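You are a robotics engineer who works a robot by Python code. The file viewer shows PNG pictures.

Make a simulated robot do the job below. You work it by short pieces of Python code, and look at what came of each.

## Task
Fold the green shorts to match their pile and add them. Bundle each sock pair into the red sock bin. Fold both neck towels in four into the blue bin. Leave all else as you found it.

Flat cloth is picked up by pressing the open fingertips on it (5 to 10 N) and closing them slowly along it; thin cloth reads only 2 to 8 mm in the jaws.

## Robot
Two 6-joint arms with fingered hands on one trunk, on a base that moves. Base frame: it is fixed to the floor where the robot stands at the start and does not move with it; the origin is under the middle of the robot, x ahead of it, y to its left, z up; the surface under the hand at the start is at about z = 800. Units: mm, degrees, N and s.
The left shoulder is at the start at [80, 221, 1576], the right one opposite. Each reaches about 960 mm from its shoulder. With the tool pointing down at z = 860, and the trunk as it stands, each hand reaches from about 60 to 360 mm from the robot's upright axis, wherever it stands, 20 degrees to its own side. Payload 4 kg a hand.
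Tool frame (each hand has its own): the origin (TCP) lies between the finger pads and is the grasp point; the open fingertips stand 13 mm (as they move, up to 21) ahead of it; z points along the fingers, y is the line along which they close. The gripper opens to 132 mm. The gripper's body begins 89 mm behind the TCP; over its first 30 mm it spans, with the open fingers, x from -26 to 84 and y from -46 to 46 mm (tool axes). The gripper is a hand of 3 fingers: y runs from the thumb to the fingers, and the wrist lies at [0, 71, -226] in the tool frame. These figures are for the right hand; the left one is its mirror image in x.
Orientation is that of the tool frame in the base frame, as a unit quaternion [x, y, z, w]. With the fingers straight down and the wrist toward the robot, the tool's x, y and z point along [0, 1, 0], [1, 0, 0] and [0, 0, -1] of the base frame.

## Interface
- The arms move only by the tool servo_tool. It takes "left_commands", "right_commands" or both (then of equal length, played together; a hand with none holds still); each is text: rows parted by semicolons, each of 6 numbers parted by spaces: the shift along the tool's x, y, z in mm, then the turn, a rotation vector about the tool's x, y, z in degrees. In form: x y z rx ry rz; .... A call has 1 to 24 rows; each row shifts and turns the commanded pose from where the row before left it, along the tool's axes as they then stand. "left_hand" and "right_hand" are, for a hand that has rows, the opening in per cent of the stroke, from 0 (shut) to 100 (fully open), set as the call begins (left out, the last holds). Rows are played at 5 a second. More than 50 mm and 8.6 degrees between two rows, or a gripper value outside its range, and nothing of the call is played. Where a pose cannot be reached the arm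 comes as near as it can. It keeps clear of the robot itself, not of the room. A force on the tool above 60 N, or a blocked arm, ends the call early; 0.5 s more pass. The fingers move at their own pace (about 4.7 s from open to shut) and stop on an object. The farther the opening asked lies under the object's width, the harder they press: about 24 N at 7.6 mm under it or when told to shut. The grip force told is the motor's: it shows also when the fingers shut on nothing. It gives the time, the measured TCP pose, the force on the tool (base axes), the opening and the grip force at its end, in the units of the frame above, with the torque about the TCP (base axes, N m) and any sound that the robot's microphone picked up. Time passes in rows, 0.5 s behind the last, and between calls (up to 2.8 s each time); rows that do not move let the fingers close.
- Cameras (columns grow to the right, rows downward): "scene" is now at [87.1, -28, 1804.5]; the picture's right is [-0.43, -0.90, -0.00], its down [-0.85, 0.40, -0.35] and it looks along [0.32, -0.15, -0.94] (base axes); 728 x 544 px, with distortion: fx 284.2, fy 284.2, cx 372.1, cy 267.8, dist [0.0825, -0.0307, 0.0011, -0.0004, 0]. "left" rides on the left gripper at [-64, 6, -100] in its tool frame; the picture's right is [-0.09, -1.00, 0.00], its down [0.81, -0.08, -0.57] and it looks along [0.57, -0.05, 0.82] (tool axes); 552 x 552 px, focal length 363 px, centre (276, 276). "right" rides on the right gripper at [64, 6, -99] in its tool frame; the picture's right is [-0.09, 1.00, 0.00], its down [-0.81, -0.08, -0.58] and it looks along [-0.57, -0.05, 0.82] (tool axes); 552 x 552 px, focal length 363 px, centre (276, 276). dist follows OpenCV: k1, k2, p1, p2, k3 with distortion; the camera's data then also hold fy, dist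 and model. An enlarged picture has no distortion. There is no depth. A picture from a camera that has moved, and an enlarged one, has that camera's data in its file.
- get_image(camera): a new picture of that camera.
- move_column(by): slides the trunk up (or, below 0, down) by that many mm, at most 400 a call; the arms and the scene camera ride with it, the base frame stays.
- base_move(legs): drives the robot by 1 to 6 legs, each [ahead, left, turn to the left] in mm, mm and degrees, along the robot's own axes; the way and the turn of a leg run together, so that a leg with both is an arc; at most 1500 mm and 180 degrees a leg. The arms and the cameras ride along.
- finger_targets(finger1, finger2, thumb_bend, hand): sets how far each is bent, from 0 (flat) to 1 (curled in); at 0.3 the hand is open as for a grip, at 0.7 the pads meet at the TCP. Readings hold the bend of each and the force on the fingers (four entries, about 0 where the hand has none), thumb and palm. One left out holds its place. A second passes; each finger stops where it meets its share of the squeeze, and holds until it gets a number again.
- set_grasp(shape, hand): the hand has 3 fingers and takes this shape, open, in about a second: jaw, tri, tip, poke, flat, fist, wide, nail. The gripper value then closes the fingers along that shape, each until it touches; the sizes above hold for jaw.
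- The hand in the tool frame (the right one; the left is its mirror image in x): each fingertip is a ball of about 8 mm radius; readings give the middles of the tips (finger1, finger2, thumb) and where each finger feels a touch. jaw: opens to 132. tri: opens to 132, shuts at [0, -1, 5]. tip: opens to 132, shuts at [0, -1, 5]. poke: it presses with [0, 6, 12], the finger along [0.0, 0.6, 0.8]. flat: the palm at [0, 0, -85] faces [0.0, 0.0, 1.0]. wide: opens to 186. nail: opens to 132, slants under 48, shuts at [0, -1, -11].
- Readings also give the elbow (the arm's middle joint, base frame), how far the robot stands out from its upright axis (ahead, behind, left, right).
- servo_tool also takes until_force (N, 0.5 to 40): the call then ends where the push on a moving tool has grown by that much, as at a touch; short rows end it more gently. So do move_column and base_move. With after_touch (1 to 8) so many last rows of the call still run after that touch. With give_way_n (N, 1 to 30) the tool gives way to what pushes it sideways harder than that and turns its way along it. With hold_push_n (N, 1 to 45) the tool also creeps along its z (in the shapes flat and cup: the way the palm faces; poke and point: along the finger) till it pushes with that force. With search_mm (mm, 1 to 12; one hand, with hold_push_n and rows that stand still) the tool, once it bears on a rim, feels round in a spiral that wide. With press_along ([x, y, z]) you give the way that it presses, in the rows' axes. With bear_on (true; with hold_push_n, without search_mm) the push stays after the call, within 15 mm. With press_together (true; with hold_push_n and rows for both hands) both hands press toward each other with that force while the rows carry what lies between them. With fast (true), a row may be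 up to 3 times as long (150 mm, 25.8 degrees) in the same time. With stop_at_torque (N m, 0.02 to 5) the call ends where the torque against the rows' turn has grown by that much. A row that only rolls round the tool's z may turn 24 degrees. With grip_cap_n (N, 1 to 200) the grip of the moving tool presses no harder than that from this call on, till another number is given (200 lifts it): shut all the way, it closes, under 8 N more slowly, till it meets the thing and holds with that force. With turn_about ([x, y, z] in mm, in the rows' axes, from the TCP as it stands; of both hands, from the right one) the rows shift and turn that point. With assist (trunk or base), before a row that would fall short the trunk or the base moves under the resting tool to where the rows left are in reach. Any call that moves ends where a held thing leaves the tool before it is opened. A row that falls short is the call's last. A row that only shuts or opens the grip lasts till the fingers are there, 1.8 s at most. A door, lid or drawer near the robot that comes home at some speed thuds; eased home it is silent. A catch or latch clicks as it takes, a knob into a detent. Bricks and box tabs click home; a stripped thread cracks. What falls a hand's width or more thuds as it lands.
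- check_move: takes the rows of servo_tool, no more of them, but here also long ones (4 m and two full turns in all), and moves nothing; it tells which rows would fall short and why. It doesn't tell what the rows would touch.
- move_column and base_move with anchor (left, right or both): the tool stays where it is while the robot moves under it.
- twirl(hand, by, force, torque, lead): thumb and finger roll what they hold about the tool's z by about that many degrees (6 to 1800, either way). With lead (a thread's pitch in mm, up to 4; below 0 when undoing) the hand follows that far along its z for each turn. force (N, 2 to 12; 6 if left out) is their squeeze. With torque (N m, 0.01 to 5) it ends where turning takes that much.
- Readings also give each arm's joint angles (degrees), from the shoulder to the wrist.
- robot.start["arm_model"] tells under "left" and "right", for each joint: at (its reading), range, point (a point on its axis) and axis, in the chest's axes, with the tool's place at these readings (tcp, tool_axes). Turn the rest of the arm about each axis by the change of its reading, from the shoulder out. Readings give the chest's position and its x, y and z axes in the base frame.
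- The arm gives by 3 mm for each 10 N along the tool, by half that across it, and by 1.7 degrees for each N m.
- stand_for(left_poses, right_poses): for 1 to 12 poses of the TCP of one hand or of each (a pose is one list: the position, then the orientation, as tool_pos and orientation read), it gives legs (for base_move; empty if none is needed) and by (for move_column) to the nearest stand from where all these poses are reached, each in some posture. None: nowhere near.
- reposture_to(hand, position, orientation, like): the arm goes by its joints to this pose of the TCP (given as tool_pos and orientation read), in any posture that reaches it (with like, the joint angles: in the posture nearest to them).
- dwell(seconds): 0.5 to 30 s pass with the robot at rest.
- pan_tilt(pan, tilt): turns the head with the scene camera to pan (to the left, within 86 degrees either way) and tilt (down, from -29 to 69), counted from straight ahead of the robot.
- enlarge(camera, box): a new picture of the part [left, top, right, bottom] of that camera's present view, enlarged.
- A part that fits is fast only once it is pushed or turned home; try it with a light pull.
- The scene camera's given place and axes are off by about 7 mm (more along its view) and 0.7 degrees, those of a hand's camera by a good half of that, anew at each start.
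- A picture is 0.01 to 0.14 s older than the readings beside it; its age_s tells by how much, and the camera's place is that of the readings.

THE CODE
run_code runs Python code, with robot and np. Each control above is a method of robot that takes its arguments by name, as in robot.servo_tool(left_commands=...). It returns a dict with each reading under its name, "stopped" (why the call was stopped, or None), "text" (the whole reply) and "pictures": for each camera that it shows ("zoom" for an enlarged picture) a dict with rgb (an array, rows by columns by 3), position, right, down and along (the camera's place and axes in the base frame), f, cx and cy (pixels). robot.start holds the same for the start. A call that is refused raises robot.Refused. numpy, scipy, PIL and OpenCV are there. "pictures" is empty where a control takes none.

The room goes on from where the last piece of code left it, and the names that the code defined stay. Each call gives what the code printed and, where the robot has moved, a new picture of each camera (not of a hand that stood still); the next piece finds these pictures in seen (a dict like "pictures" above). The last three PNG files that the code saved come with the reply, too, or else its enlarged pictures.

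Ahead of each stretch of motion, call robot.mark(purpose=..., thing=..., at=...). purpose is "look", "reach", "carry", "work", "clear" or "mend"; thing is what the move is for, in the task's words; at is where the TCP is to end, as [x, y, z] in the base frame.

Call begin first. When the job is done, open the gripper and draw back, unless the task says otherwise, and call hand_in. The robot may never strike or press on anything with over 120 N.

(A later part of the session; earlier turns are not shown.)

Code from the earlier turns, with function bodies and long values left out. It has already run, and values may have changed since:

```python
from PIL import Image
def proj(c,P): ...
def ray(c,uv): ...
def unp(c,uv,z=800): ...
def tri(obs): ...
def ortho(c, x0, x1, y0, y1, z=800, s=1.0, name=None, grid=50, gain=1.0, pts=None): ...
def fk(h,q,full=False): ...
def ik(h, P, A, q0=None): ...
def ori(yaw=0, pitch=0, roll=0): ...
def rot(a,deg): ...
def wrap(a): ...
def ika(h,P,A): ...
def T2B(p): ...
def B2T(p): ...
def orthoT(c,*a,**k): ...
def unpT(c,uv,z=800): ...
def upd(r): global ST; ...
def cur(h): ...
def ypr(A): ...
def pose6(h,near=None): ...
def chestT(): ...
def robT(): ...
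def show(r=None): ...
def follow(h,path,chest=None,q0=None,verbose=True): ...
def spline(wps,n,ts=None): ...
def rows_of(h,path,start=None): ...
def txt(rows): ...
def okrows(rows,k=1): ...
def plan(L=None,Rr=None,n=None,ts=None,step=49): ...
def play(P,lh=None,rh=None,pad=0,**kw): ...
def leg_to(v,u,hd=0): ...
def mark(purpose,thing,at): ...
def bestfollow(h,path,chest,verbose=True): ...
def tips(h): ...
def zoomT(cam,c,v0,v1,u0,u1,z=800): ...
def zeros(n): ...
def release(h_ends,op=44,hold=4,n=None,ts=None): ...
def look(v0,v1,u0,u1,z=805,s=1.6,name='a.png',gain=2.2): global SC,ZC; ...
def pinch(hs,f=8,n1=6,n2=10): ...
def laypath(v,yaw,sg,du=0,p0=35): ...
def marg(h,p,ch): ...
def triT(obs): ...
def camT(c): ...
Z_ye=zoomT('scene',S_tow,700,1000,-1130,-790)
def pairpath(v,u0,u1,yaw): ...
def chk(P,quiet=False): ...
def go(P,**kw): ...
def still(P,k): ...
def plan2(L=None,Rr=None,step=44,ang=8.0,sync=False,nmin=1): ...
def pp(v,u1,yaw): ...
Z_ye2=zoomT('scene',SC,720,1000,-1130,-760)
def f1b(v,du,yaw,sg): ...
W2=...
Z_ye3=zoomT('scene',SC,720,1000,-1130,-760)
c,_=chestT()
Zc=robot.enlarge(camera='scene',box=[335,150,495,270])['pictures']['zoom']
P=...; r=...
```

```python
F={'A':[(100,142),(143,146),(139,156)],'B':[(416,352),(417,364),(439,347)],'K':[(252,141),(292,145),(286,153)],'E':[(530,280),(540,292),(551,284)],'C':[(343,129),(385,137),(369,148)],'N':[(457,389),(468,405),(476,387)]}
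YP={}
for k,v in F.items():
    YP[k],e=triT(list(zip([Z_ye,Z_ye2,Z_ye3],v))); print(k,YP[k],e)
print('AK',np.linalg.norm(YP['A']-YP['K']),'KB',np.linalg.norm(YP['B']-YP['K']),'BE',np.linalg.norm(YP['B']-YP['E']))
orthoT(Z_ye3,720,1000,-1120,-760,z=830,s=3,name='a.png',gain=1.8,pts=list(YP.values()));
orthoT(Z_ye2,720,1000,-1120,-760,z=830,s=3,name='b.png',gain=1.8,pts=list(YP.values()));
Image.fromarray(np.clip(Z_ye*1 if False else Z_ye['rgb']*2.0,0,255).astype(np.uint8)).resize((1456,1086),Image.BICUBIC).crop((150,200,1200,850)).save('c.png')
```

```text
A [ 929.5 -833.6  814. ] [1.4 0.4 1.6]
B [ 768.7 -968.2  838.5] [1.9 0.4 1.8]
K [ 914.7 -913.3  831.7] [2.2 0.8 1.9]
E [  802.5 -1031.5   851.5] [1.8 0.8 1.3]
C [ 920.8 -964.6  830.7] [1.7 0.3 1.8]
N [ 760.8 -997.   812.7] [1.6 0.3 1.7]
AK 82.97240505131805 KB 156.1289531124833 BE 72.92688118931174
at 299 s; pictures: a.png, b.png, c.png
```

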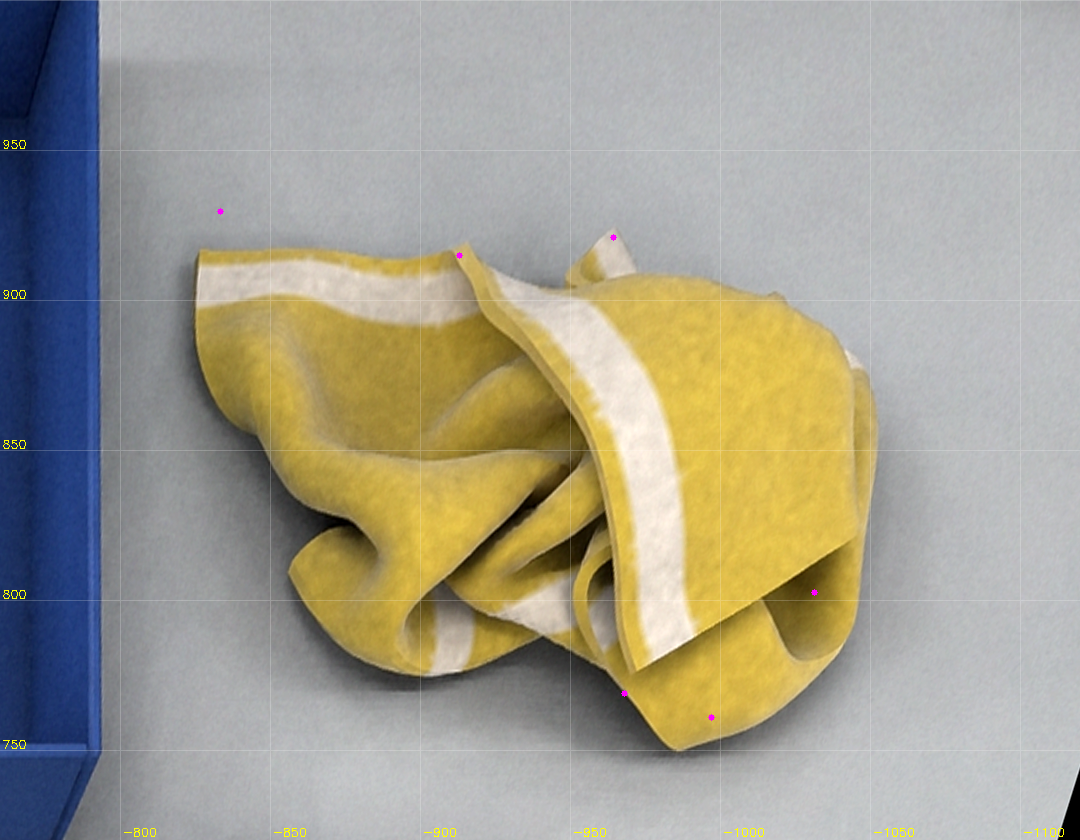

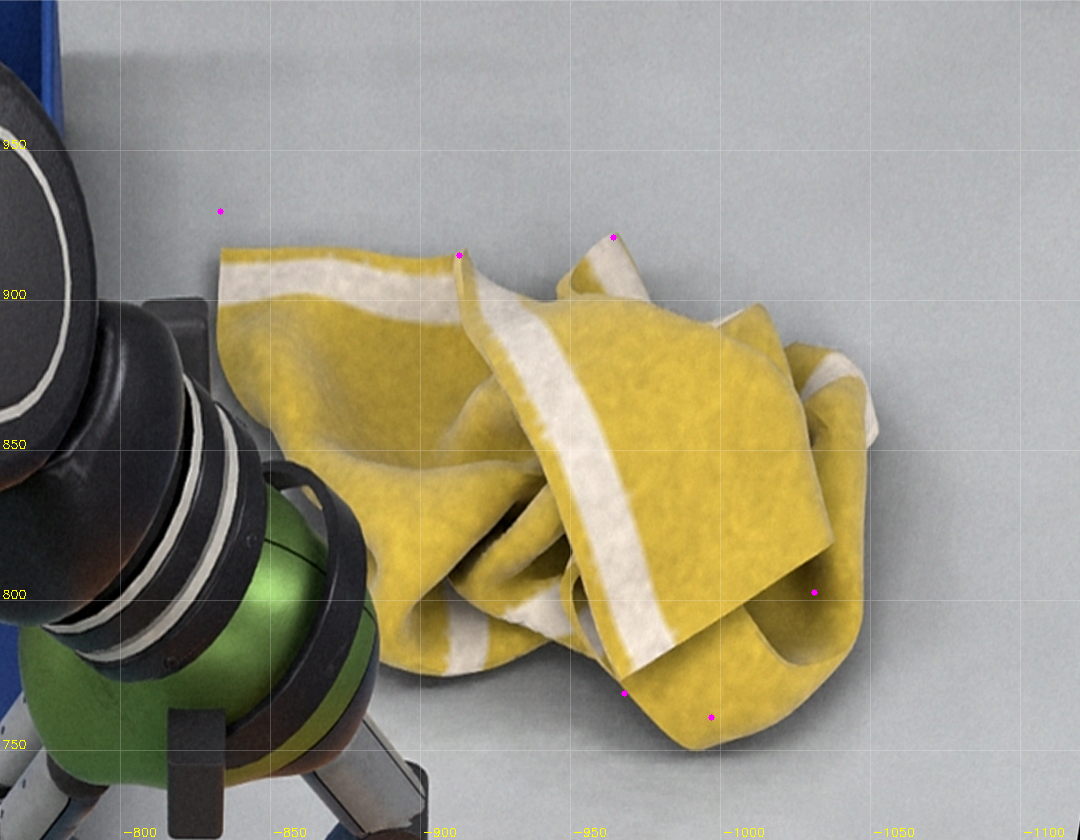

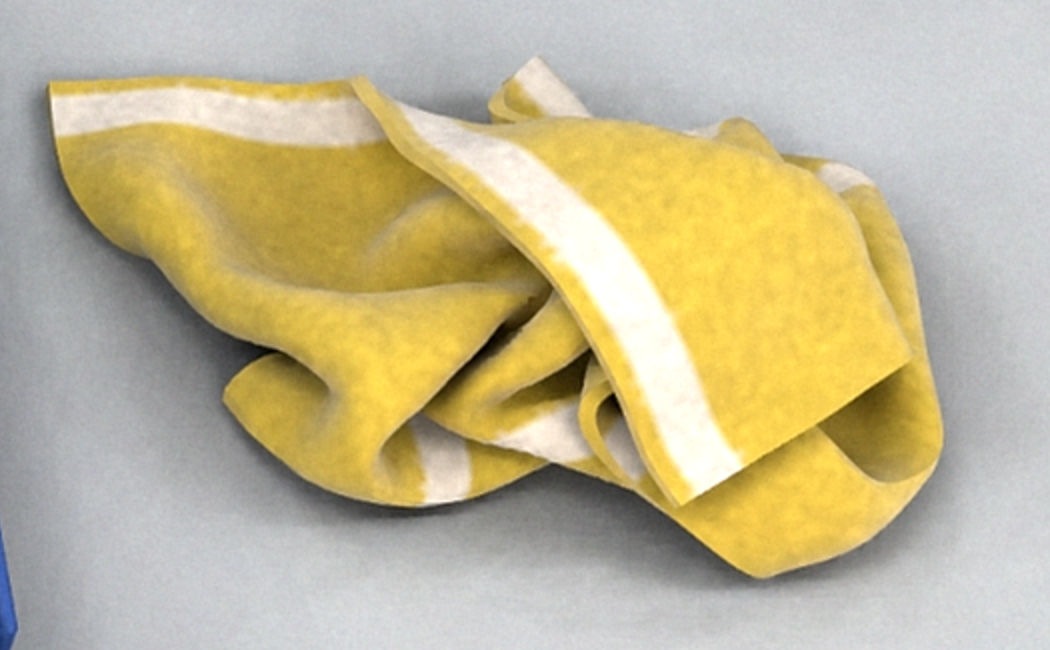

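```python
for ch in ([123,-815,1260],[123,-840,1270],[125,-840,1240],[115,-830,1290,-10]):
    print(ch,'A',[marg('left',[908,-856,z,y],ch) for y in (140,147,154) for z in (816,875)],'B',[marg('right',[v,u,z,-27,p],ch) for p in (45,55) for v,u,z in ((729,-948,855),(790,-979,845))])
for ch in ([123,-830,1576],):
    for z,v in ((1260,800),(1150,720),(1000,560),(900,430),(830,330)):
        print(v,z,'L',[marg('left',[v,-850,z,y,p],ch) for y,p in((147,0),(147,-20),(125,0),(105,0),(105,-20))],'R',[marg('right',[v,-1100,z,y,p],ch) for y,p in((-27,30),(-27,50),(-27,70),(0,50),(0,30))])
```

```text
[123, -815, 1260] A [-99, 15, -99, 8, -1, 0] B [-3, 1, 5, 10]
[123, -840, 1270] A [0, 19, 5, 10, 3, 1] B [-1, 3, 6, 12]
[125, -840, 1240] A [14, 17, 11, 9, 2, 0] B [-6, -1, 2, 7]
[115, -830, 1290, -10] A [21, 17, 11, 9, 2, 0] B [4, 10, 12, 18]
800 1260 L [2, 3, 21, 19, 28] R [-22, -7, 14, -7, -23]
720 1150 L [0, 3, 22, 24, 34] R [-15, 4, 28, 4, -16]
560 1000 L [-6, -5, 19, 41, 46] R [4, 29, 37, 30, 3]
430 900 L [16, 41, 7, 38, 44] R [25, 29, 28, 29, 25]
330 830 L [36, 20, 8, 24, 39] R [28, 23, 24, 21, 29]
at 299 s; pictures: none, as the robot has not moved
```

```python
mark("reach","yellow neck towel, two corners",[729,-948,860])
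r=upd(robot.base_move(legs=[leg_to(115,-820,-10)]))
r=upd(robot.move_column(by=-32)); show(r)
P=plan2(L=[[640,-680,925,145,0,0],[820,-820,925,146,0,0],[903,-858,885,146,0,0]],Rr=[[690,-1120,930,-90,25,0],[700,-1000,900,-45,50,0],[725,-946,868,-27,52,0]])
r=go(P,lh=25,rh=24)
```

```text
stopped: None | sound []
t 302.3 robot [ 108.4 -820.5  -10.2] cz 1287.9
left [ 553.9 -592.2  855.3  140.2    0.1   -0. ] F [-0.2, 0.2, 0.4] w 46.8 g 0.0 q [24, -9, 0, 135, 32, -98, 138]
right [  667.8 -1217.9   944.3  -145.5    -8.      0.3] F [-0.3, 0.5, 0.8] w 29.7 g 0.2 q [17, 26, 0, 104, 42, -99, 136]
left margins [11, 11, 12, 13, 12, 11, 9, 8, 7, 7, 6, 6, 6, 6, 6, 7, 8] maxjump 11 end q [-8, 49, 0, 54, 11, -64, 163]
right margins [11, 7, 3, 0, -3, -6, -8, -9, -10, -10, -10, -8, -6, -3, 0, 3, 7] maxjump 6 end q [-30, 19, 0, 97, -9, -107, 43]
right hand would fall short: row 5, 6, 7, 8, 9, 10, 11 (row 5: joint 5 at its end (1 is at the shoulder); short by 11.0 mm and 7.0 degrees; another posture of the arm reaches the last pose; with assist the robot looks for a place from which the rows are in reach)
NOT PLAYED
at 302 s; pictures: scene, right, left
```

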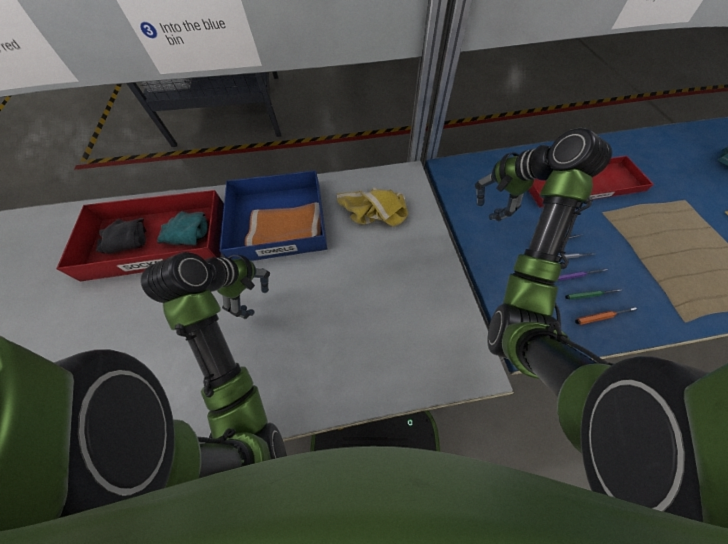

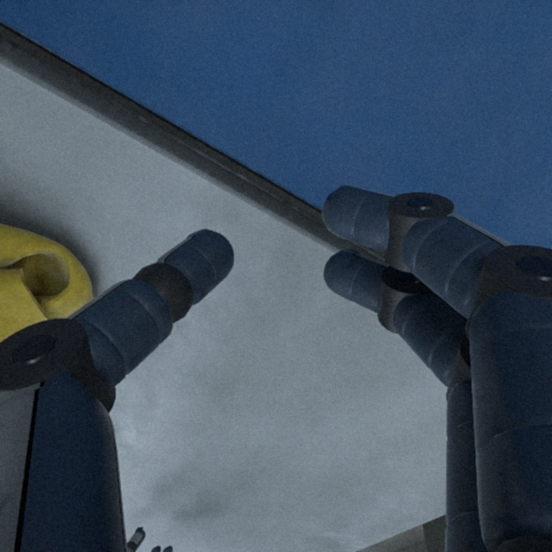

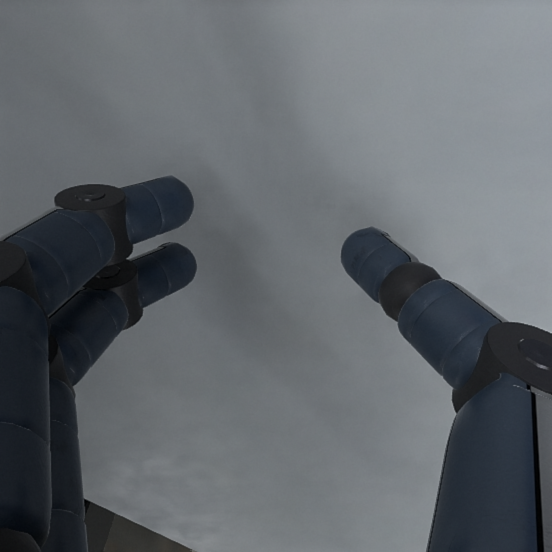

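```python
SC=seen['scene']; Z_ye4=zoomT('scene',SC,720,1000,-1130,-760)
P=plan2(L=[[640,-680,925,144,0,0],[820,-820,925,146,0,0],[903,-858,885,146,0,0]],Rr=[[700,-1140,915,-105,0,22],[712,-1040,895,-62,30,24],[725,-946,868,-27,52,0]])
r=go(P,lh=25,rh=24)
```

```text
left margins [11, 11, 12, 12, 13, 11, 10, 9, 8, 7, 6, 6, 6, 6, 6, 7, 8] maxjump 11 end q [-8, 49, 0, 54, 11, -64, 163]
right margins [16, 16, 16, 16, 15, 12, 9, 6, 4, 3, 2, 2, 2, 2, 3, 4, 7] maxjump 8 end q [-30, 19, 0, 97, -9, -107, 43]
every row is in reach
stopped: None | sound []
t 306.2 robot [ 108.4 -820.5  -10.2] cz 1288.0
left [ 902.8 -857.5  884.4  146.2    0.4    0.1] F [-0.5, 0.4, 1.0] w 33.0 g 0.1 q [-8, 48, 0, 56, 11, -66, 164]
right [ 724.8 -945.6  867.6  -26.8   52.    -0.3] F [-3.2, 1.0, 3.2] w 31.6 g 0.0 q [-30, 19, 0, 98, -9, -108, 44]
at 306 s; pictures: scene, right, left, 319_zoom.png
```

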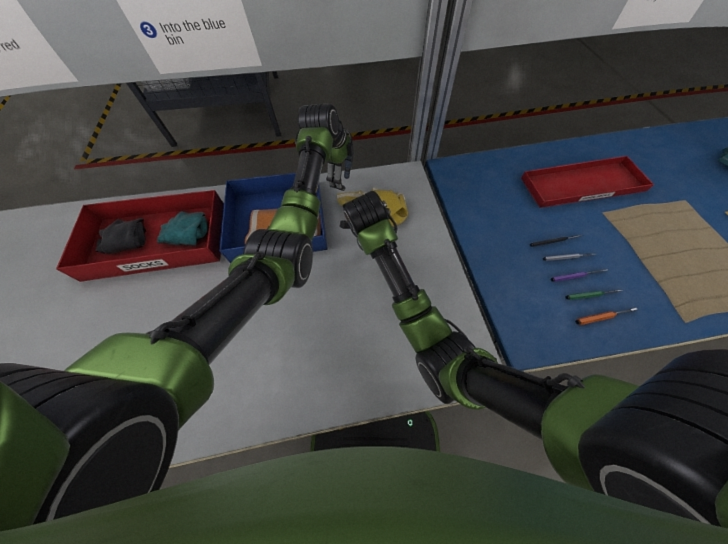

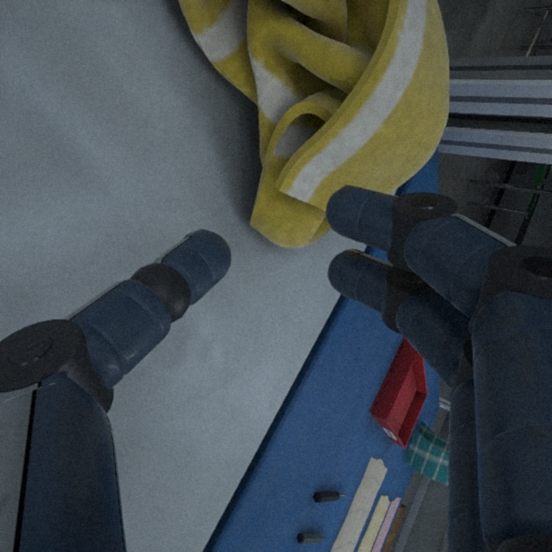

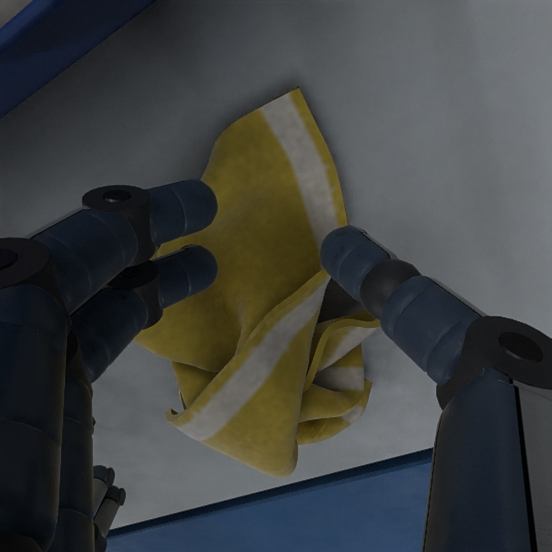

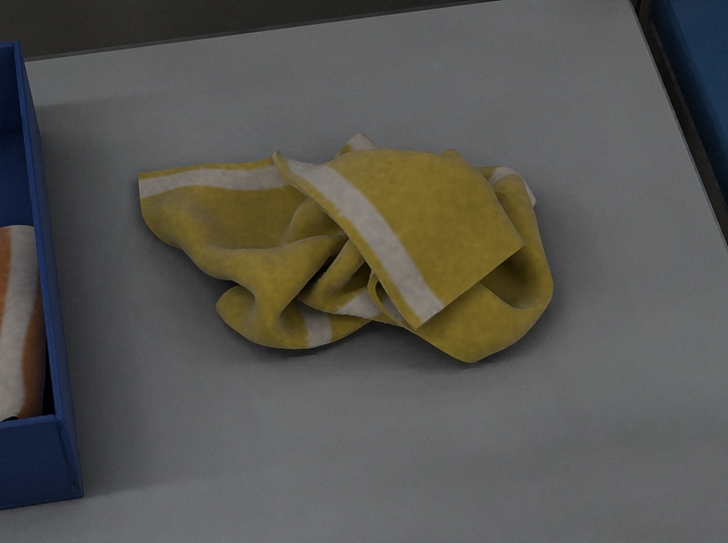

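```python
L13=seen['left'];R13=seen['right']
ZrB=robot.enlarge(camera='right',box=[220,70,400,250])['pictures']['zoom']
Image.fromarray(np.clip(ZrB['rgb']*2.2,0,255).astype(np.uint8)).resize((1104,1104),Image.BICUBIC).save('a.png')
ZlB=robot.enlarge(camera='left',box=[120,270,400,500])['pictures']['zoom']
Image.fromarray(np.clip(ZlB['rgb']*2.5,0,255).astype(np.uint8)).resize((1104,1104),Image.BICUBIC).save('b.png')
print('B',triT([(R13,(284,193)),(L13,(168,418))]),triT([(R13,(284,193)),(Z_ye4,(416,329))]))
print('A',triT([(L13,(298,88)),(Z_ye4,(139,173))]))
orthoT(L13,830,980,-960,-790,z=812,s=5,name='c.png',gain=2.2,pts=tips('left'));
```

```text
B (array([ 762.9, -960.9,  838.5]), array([1.3, 1.3])) (array([ 765.6, -963.7,  838.9]), array([1.8, 1.8]))
A (array([ 931.2, -829.4,  811. ]), array([4., 4.]))
at 306 s; pictures: a.png, b.png, c.png
```

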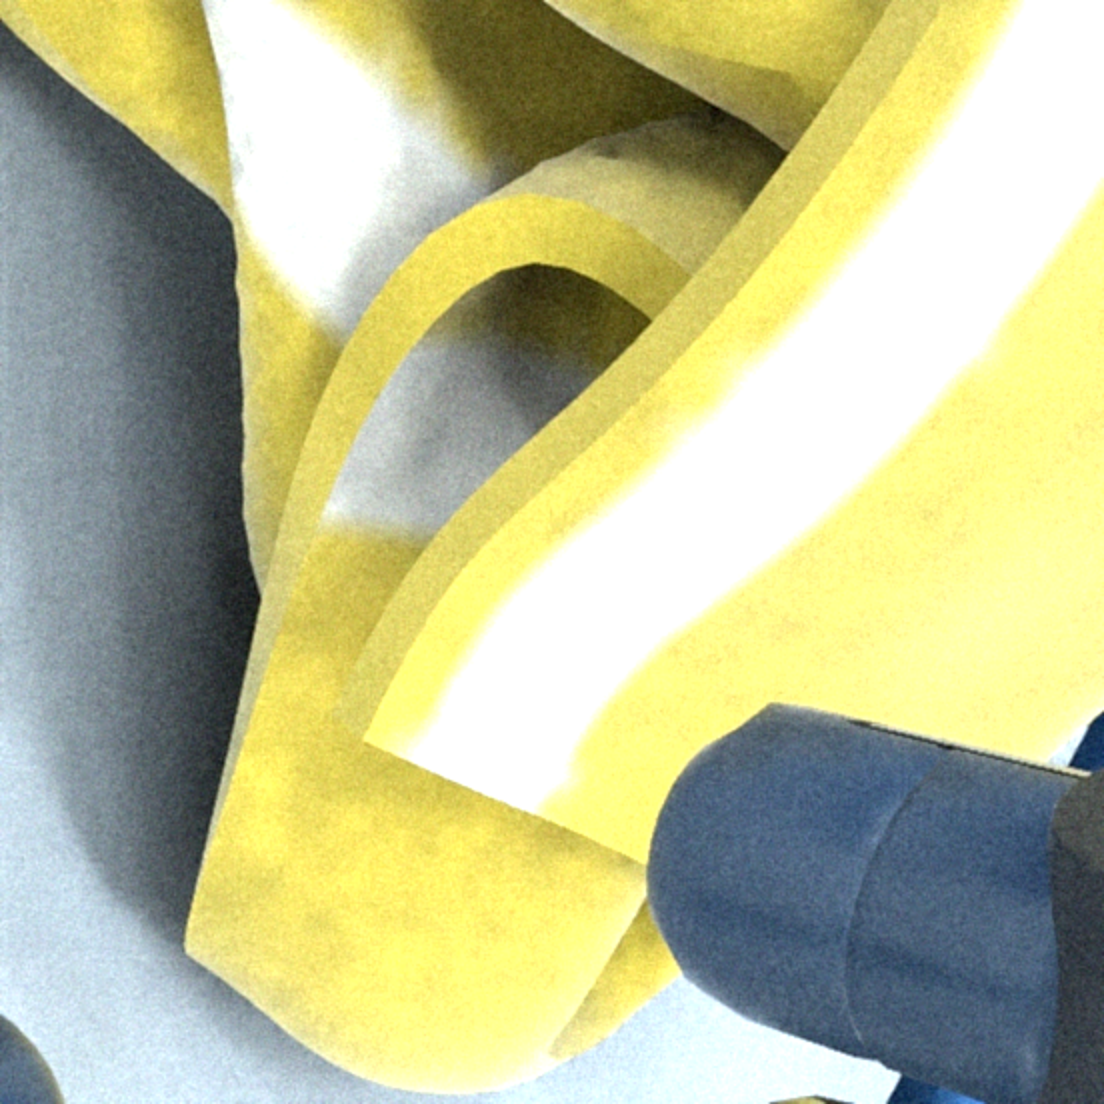

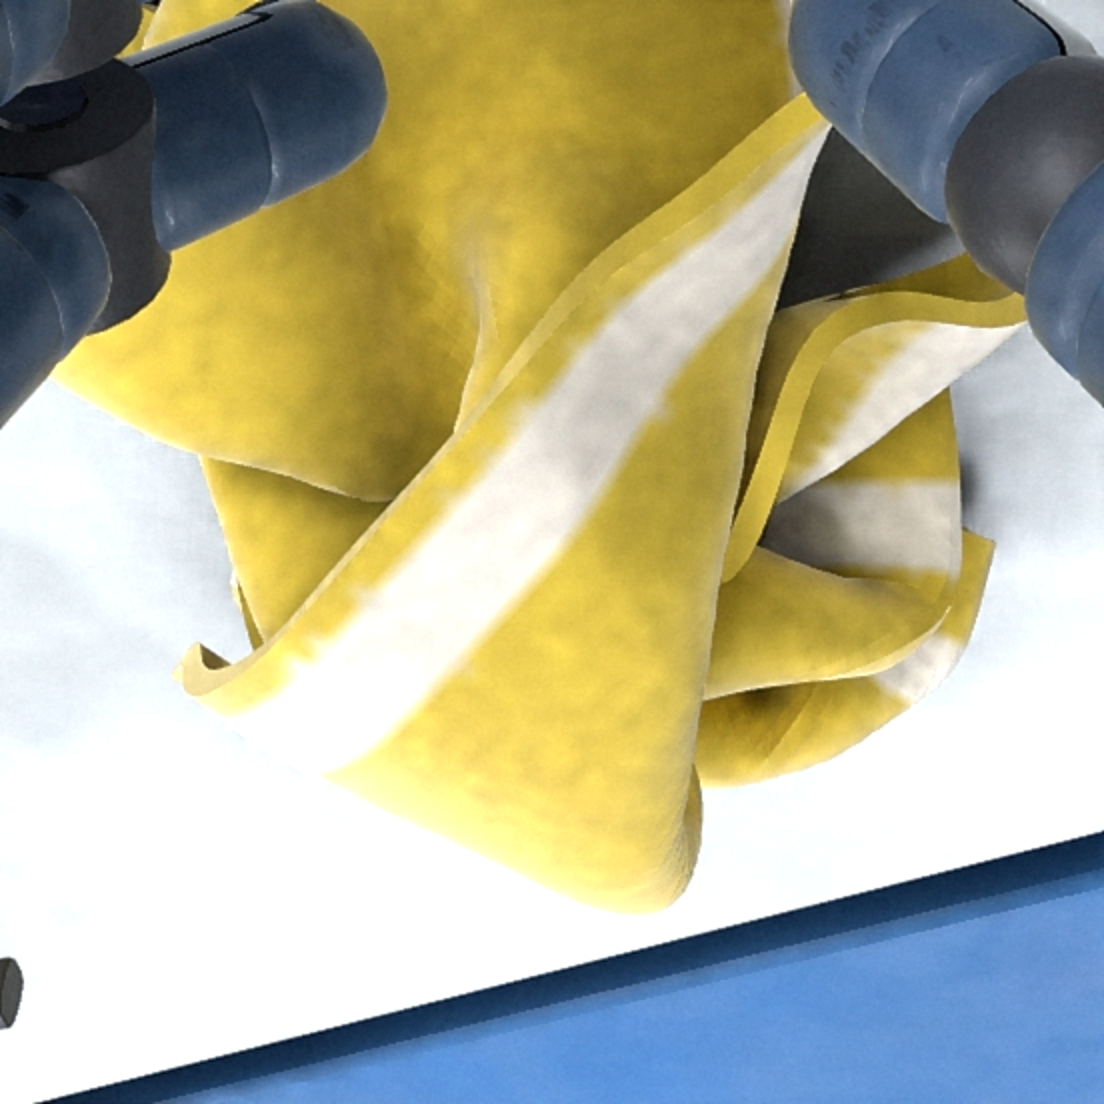

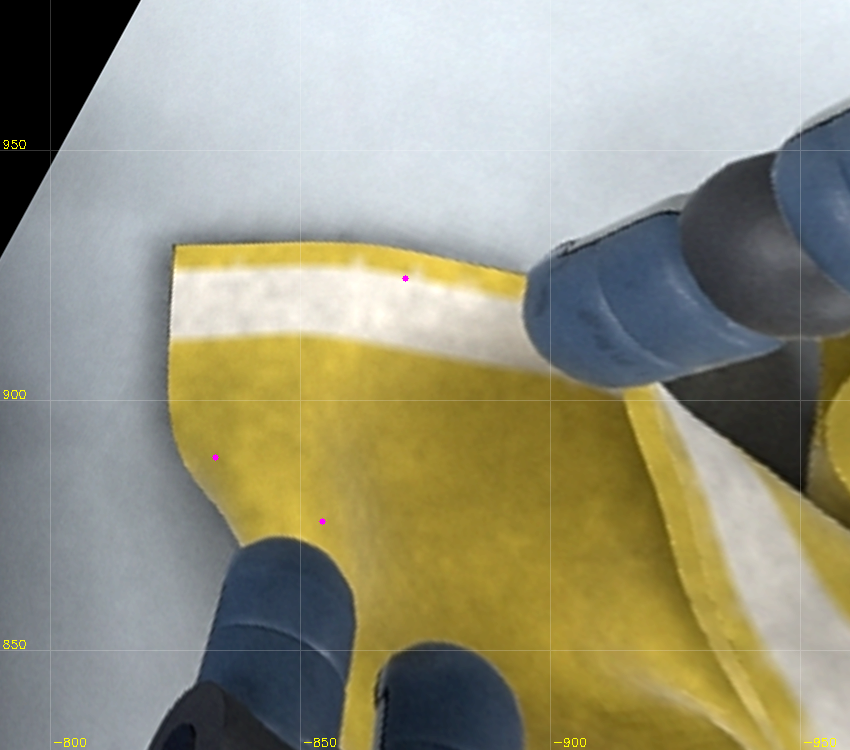

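```python
def curvetri(c1,p1,c2,p2):
    p2=np.array(p2,float); t=np.linspace(0,len(p2)-1,300); q=np.stack([np.interp(t,range(len(p2)),p2[:,k]) for k in (0,1)],1)
    for a in p1:
        o=[tri([(camT(c1),a),(camT(c2),b)]) for b in q]; P,e=min(o,key=lambda s:s[1][0]); print(a,P.round(1),round(e[0],1))
curvetri(ZrB,np.array([(365,740),(420,625),(500,530),(650,400),(790,220),(935,0)])/2,Z_ye4,[(417,330),(395,296),(372,258),(345,225),(310,190),(282,165),(276,152)])
print('stripe end',triT([(ZrB,(272,407)),(Z_ye4,(446,307))]))
print('N',triT([(ZrB,(94,475)),(Z_ye4,(470,363))]))
print('lower edge'); curvetri(ZrB,np.array([(215,850),(275,640),(322,525),(400,360),(535,265)])/2,Z_ye4,[(470,362),(440,345),(412,328),(388,313),(375,295),(374,282),(380,280)])
```

```text
[182.5 370. ] [ 767.3 -964.7  835.2] 2.1
[210.  312.5] [ 776.5 -964.3  832.5] 0.1
[250. 265.] [ 783.1 -960.4  837.3] 0.0
[325. 200.] [ 790.5 -954.   847.9] 0.0
[395. 110.] [ 802.4 -948.5  854.3] 0.1
[467.5   0. ] [ 814.4 -941.1  860.5] 0.1
stripe end (array([ 776.5, -982.3,  839.5]), array([2., 2.]))
N (array([ 762. , -993.8,  806.2]), array([2.7, 2.7]))
lower edge
[107.5 425. ] [ 772.9 -996.9  796.9] 0.1
[137.5 320. ] [ 783.3 -977.8  806.9] 0.0
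[161.  262.5] [ 787.6 -967.7  814.1] 0.1
[200. 180.] [ 792.1 -954.   825.2] 0.0
[267.5 132.5] [ 794.9 -947.   838.3] 0.0
at 306 s; pictures: none, as the robot has not moved
```

```python
mark("reach","yellow neck towel, raised corner",[783,-968,843])
P=plan2(Rr=[[742,-953,845,-21,52,0],[783,-968,843,-20,52,0]],step=12)
r=go(P,rh=29)
print(tips('right').round())
ZrB=robot.enlarge(camera='right',box=[170,90,430,350])['pictures']['zoom']
Image.fromarray(np.clip(ZrB['rgb']*2.2,0,255).astype(np.uint8)).save('a.png')
```

```text
right margins [9, 11, 12, 13, 14, 14, 15] maxjump 3 end q [-24, 23, 0, 86, -7, -99, 32]
every row is in reach
stopped: None | sound []
t 308.2 robot [ 108.4 -820.5  -10.2] cz 1288.0
left [ 903.4 -857.   884.2  146.2    0.3    0. ] F [-0.4, 0.5, 0.2] w 33.0 g 0.1 q [-8, 48, 0, 56, 11, -66, 164]
right [ 782.6 -968.4  842.4  -20.5   51.9    0.5] F [-3.6, 1.7, 3.4] w 38.7 g 0.2 q [-24, 23, 0, 87, -7, -100, 33]
[[ 806. -965.  861.]
 [ 798. -987.  860.]
 [ 770. -963.  818.]]
at 308 s; pictures: scene, right, a.png
```

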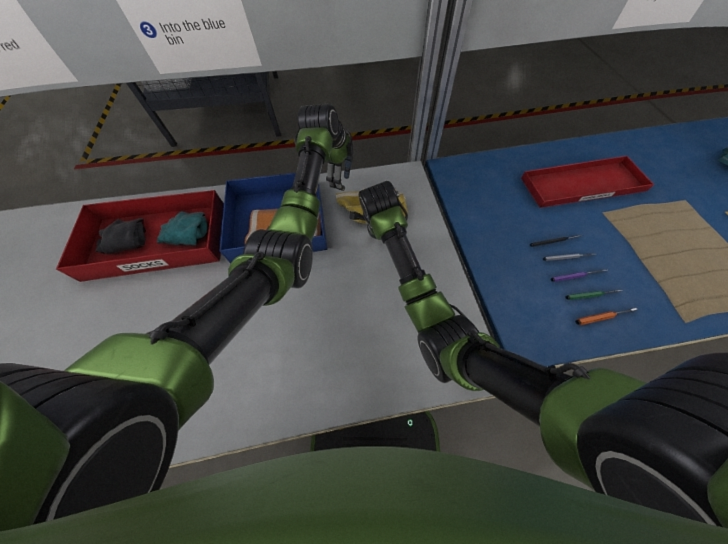

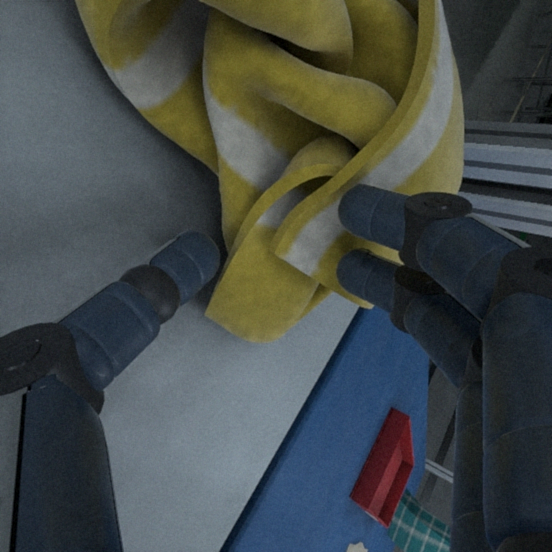

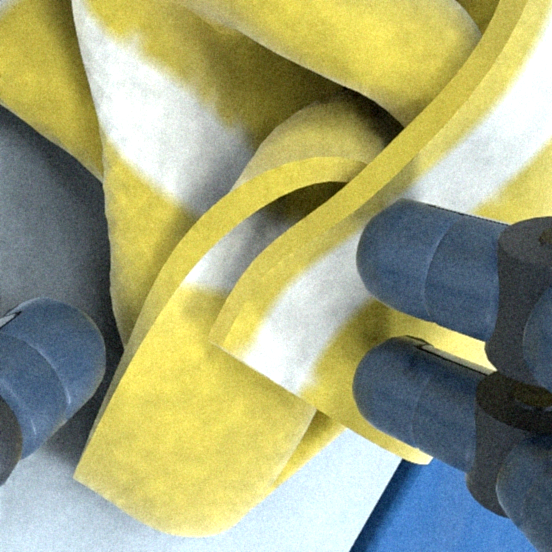

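```python
R14=seen['right']
Bp,e=triT([(R13,(284,193)),(ZrB,(217,345))]); p,A=cur('right'); print(Bp,e,'tool',(A.T@(Bp-p)).round(1))
Sp,e=triT([(R13,(309,203)),(ZrB,(298,393))]); print(Sp,e,'tool',(A.T@(Sp-p)).round(1))
Bp2,e=triT([(L13,(168,418)),(ZrB,(217,345))]); print(Bp2,e,'tool',(A.T@(Bp2-p)).round(1))
```

```text
[  876.9 -1122.9   705.3] [5.3 5.3] tool [-113.3  -20.1  195.8]
[  802.9 -1015.8   820.2] [8.3 8.3] tool [-37.6   4.5  41.4]
[ 775.5 -950.   850.2] [2.5 2.5] tool [ 14.8  -1.9 -15. ]
at 308 s; pictures: none, as the robot has not moved
```

```python
print(proj(camT(R14),np.array([[764,-962,838],[776.5,-982,839.5],[783,-960,837],[762,-994,806]])).round(), 'seen', proj(camT(R14),unp(camT(ZrB),np.array([[217,345],[298,393],[75,478]],float),838)).round())
ZlB2=robot.enlarge(camera='left',box=[90,300,330,540])['pictures']['zoom']
Image.fromarray(np.clip(ZlB2['rgb']*2.5,0,255).astype(np.uint8)).resize((1104,1104),Image.BICUBIC).save('b.png')
```

```text
[[226. 290.]
 [273. 296.]
 [257. 240.]
 [200. 313.]] seen [[272. 252.]
 [310. 275.]
 [205. 315.]]
at 308 s; pictures: b.png
```

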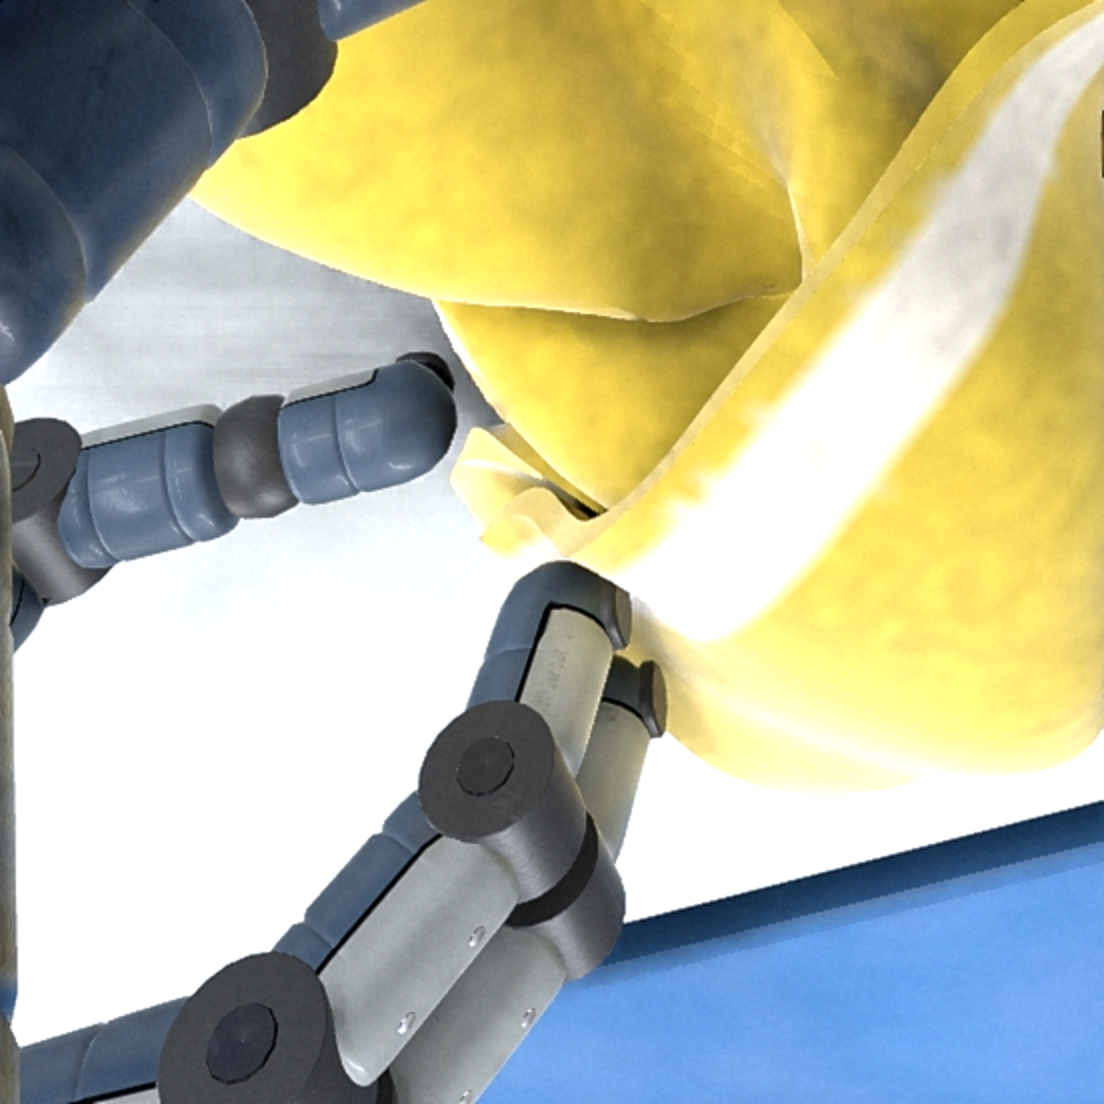

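```python
for a in ((535,492),(515,505),(560,500)):
    Bp,e=triT([(ZlB2,np.array(a)/2),(ZrB,(217,345))]); print(Bp,e,'tool',(A.T@(Bp-p)).round(1))
Tp,e=triT([(ZlB2,np.array((410,415))/2),(R14,(193,258))]); print('thumb',Tp,e,(A.T@(Tp-p)).round(1))
curvetri(ZrB,[(217,345),(245,285),(300,240),(370,180),(440,100)],ZlB2,np.array([(520,492),(545,492),(575,522),(605,517),(660,465),(740,370),(810,275),(900,160)])/2)
print('lower'); curvetri(ZrB,[(75,478),(120,375),(165,280),(215,210),(320,165)],ZlB2,np.array([(480,540),(452,482),(470,430),(500,425),(540,470),(600,512)])/2)
```

```text
[ 787.8 -970.4  833.1] [2.8 2.8] tool [-0.2 -3.9 10.1]
[ 786.2 -968.1  835.6] [2.3 2.3] tool [ 1.5 -3.3  6.8]
[ 789.4 -973.9  831.6] [1.8 1.8] tool [-2.9 -3.4 13.2]
thumb [ 768.9 -959.1  818.4] [1.5 1.5] [  3.9 -28.8   2.2]
(217, 345) [ 790.  -976.1  832. ] 0.0
(245, 285) [ 795.9 -965.4  838. ] 0.0
(300, 240) [ 803.1 -960.3  845.6] 0.0
(370, 180) [ 813.1 -954.9  852.6] 1.0
(440, 100) [ 820.6 -945.6  861. ] 1.3
lower
(75, 478) [  764.6 -1002.8   801. ] 0.0
(120, 375) [ 773.7 -967.   827.2] 0.0
(165, 280) [ 789.4 -960.8  827.9] 0.0
(215, 210) [ 792.8 -946.3  841.7] 0.0
(320, 165) [ 800.6 -942.8  855.1] 0.0
at 308 s; pictures: none, as the robot has not moved
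```

```python
mark("mend","yellow neck towel, raised corner",[785,-970,855])
P=plan2(Rr=[[785,-970,855,-20,62,0]],nmin=4)
r=go(P,rh=43)
print(tips('right').round())
ZrB=robot.enlarge(camera='right',box=[110,110,370,370])['pictures']['zoom']
Image.fromarray(np.clip(ZrB['rgb']*2.2,0,255).astype(np.uint8)).save('a.png')
ZlB2=robot.enlarge(camera='left',box=[90,300,330,540])['pictures']['zoom']
Image.fromarray(np.clip(ZlB2['rgb']*1.9,0,255).astype(np.uint8)).resize((1104,1104),Image.BICUBIC).save('b.png')
```

```text
right margins [17, 19, 21, 24] maxjump 2 end q [-26, 19, 0, 90, -13, -91, 33]
every row is in reach
stopped: None | sound []
t 309.5 robot [ 108.4 -820.5  -10.2] cz 1288.0
left [ 903.4 -857.   884.2  146.2    0.3    0.1] F [-0.3, 0.5, 0.4] w 33.0 g 0.1 q [-8, 48, 0, 56, 11, -66, 164]
right [ 785.1 -969.8  855.2  -19.4   62.    -0.4] F [-3.0, 0.7, 3.5] w 56.2 g 0.1 q [-26, 19, 0, 91, -13, -92, 33]
[[ 809. -966.  885.]
 [ 801. -988.  884.]
 [ 772. -965.  821.]]
at 310 s; pictures: scene, right, a.png, b.png
```

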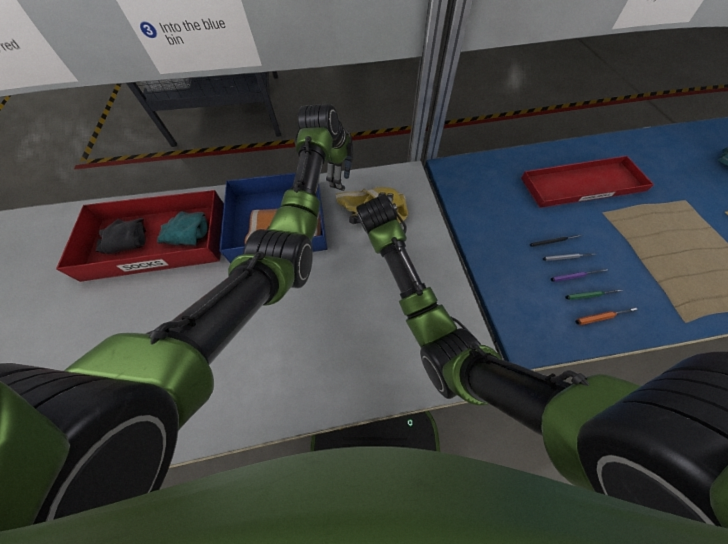

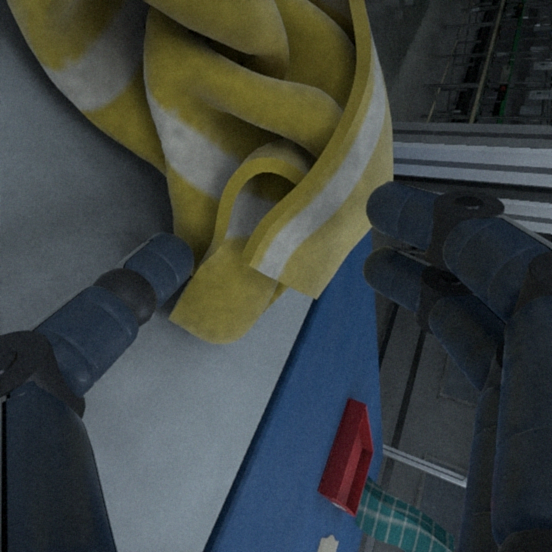

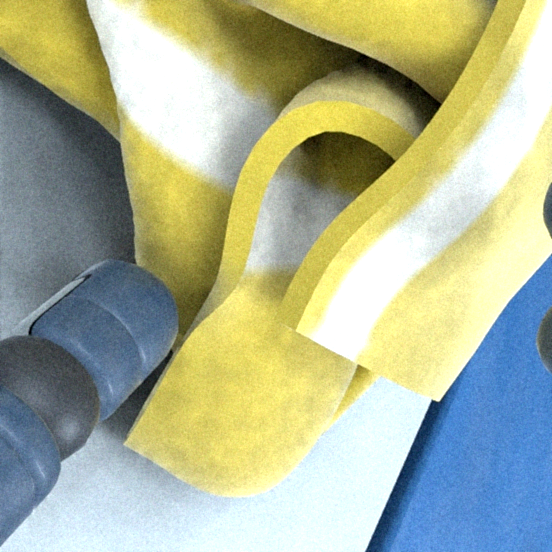

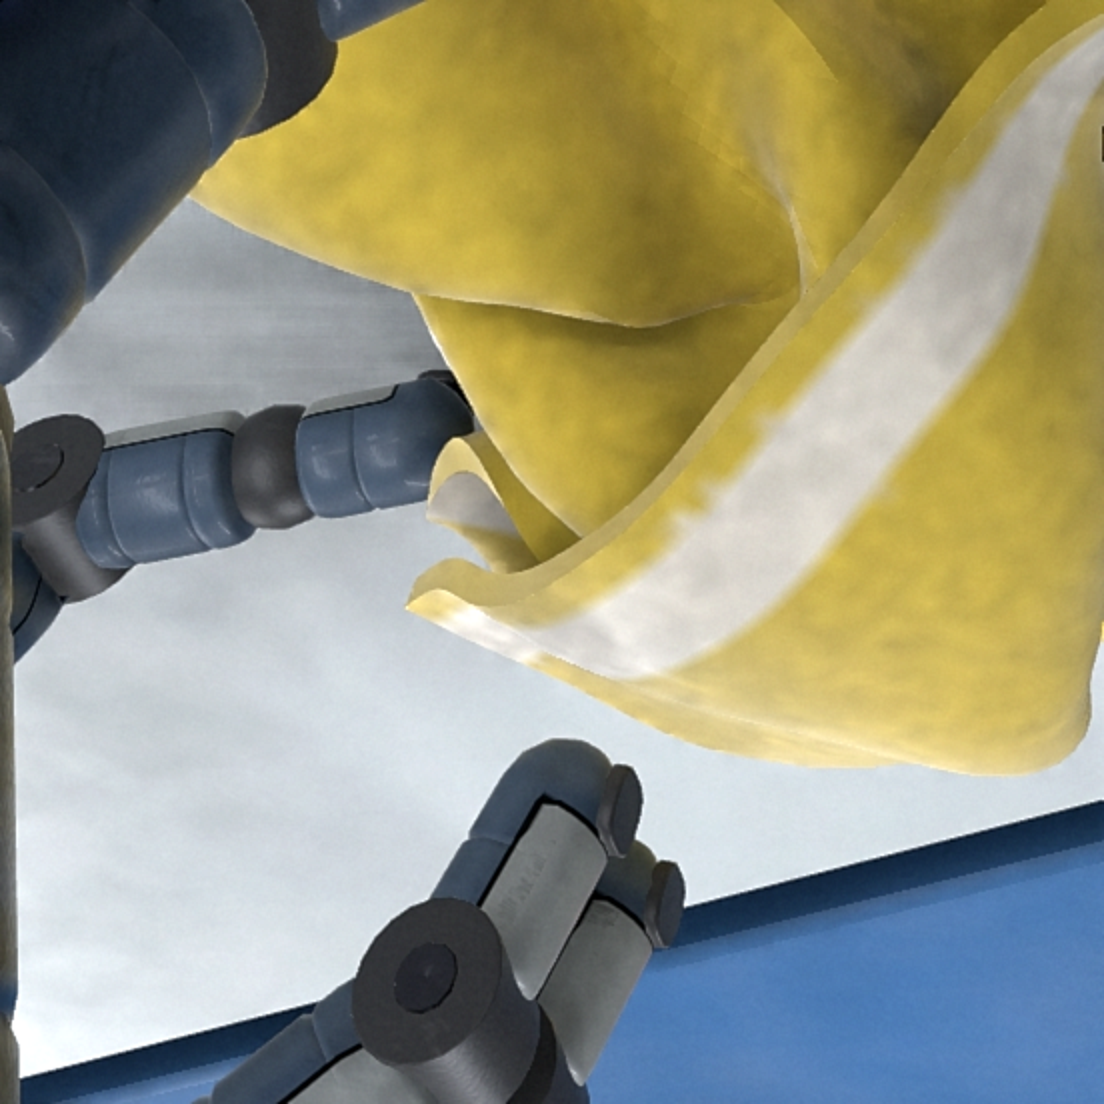

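```python
Bp,e=triT([(ZlB2,np.array((412,603))/2),(ZrB,(295,330))]); print('B',Bp,e)
print('stripe end',triT([(ZlB2,np.array((530,660))/2),(ZrB,(358,362))]))
print('flap edge'); curvetri(ZrB,[(298,328),(325,270),(380,215),(440,140),(490,70)],ZlB2,np.array([(410,608),(440,590),(490,605),(545,595),(610,545),(690,470),(770,370),(830,290)])/2)
print('lower edge'); curvetri(ZrB,[(205,320),(240,280),(255,215),(290,150),(335,130)],ZlB2,np.array([(535,570),(490,555),(460,528),(428,515),(435,480),(465,470),(490,490),(540,560)])/2)
print('thumb',triT([(ZlB2,np.array((428,432))/2),(ZrB,(122,318))]))
```

```text
B [ 776.3 -961.   851.1] [1.1 1.1]
stripe end (array([ 784.1, -978.9,  852.7]), array([1.3, 1.3]))
flap edge
(298, 328) [ 781.7 -969.6  846.8] 0.0
(325, 270) [ 795.7 -972.1  844. ] 0.0
(380, 215) [ 799.1 -960.5  855.7] 0.0
(440, 140) [ 807.5 -951.8  863.4] 0.5
(490, 70) [ 813.9 -944.2  869.6] 0.6
lower edge
(205, 320) [ 779.7 -970.5  829.3] 0.0
(240, 280) [ 781.6 -959.8  840. ] 0.0
(255, 215) [ 790.6 -955.1  839.6] 0.0
(290, 150) [ 796.6 -946.9  845.7] 0.0
(335, 130) [ 796.5 -942.4  854.5] 0.0
thumb (array([ 771.6, -960.9,  821.3]), array([1.4, 1.4]))
at 310 s; pictures: none, as the robot has not moved
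```

```python
P=plan2(Rr=[[770,-966,855,-20,62,0],[765,-968,866,-20,62,0]],step=9)
r=go(P)
print(tips('right').round())
def seeB():
    global ZrB,ZlB2
    ZrB=robot.enlarge(camera='right',box=[110,110,370,370])['pictures']['zoom']
    Image.fromarray(np.clip(ZrB['rgb']*2.0,0,255).astype(np.uint8)).save('a.png')
    ZlB2=robot.enlarge(camera='left',box=[90,300,330,540])['pictures']['zoom']
    Image.fromarray(np.clip(ZlB2['rgb']*1.8,0,255).astype(np.uint8)).resize((1104,1104),Image.BICUBIC).save('b.png')
seeB()
```

```text
right margins [23, 23, 22, 21] maxjump 2 end q [-27, 17, 0, 95, -13, -94, 34]
every row is in reach
stopped: None | sound []
t 310.8 robot [ 108.4 -820.5  -10.2] cz 1288.0
left [ 903.3 -857.   884.2  146.2    0.3    0. ] F [-0.4, 0.2, 0.4] w 33.0 g 0.0 q [-8, 48, 0, 56, 11, -66, 164]
right [ 764.8 -967.3  865.4  -19.9   62.1   -0.3] F [-3.2, 1.2, 3.8] w 56.2 g 0.0 q [-27, 17, 0, 96, -13, -94, 34]
[[ 789. -964.  895.]
 [ 781. -986.  894.]
 [ 751. -962.  831.]]
at 311 s; pictures: scene, right, a.png, b.png
```

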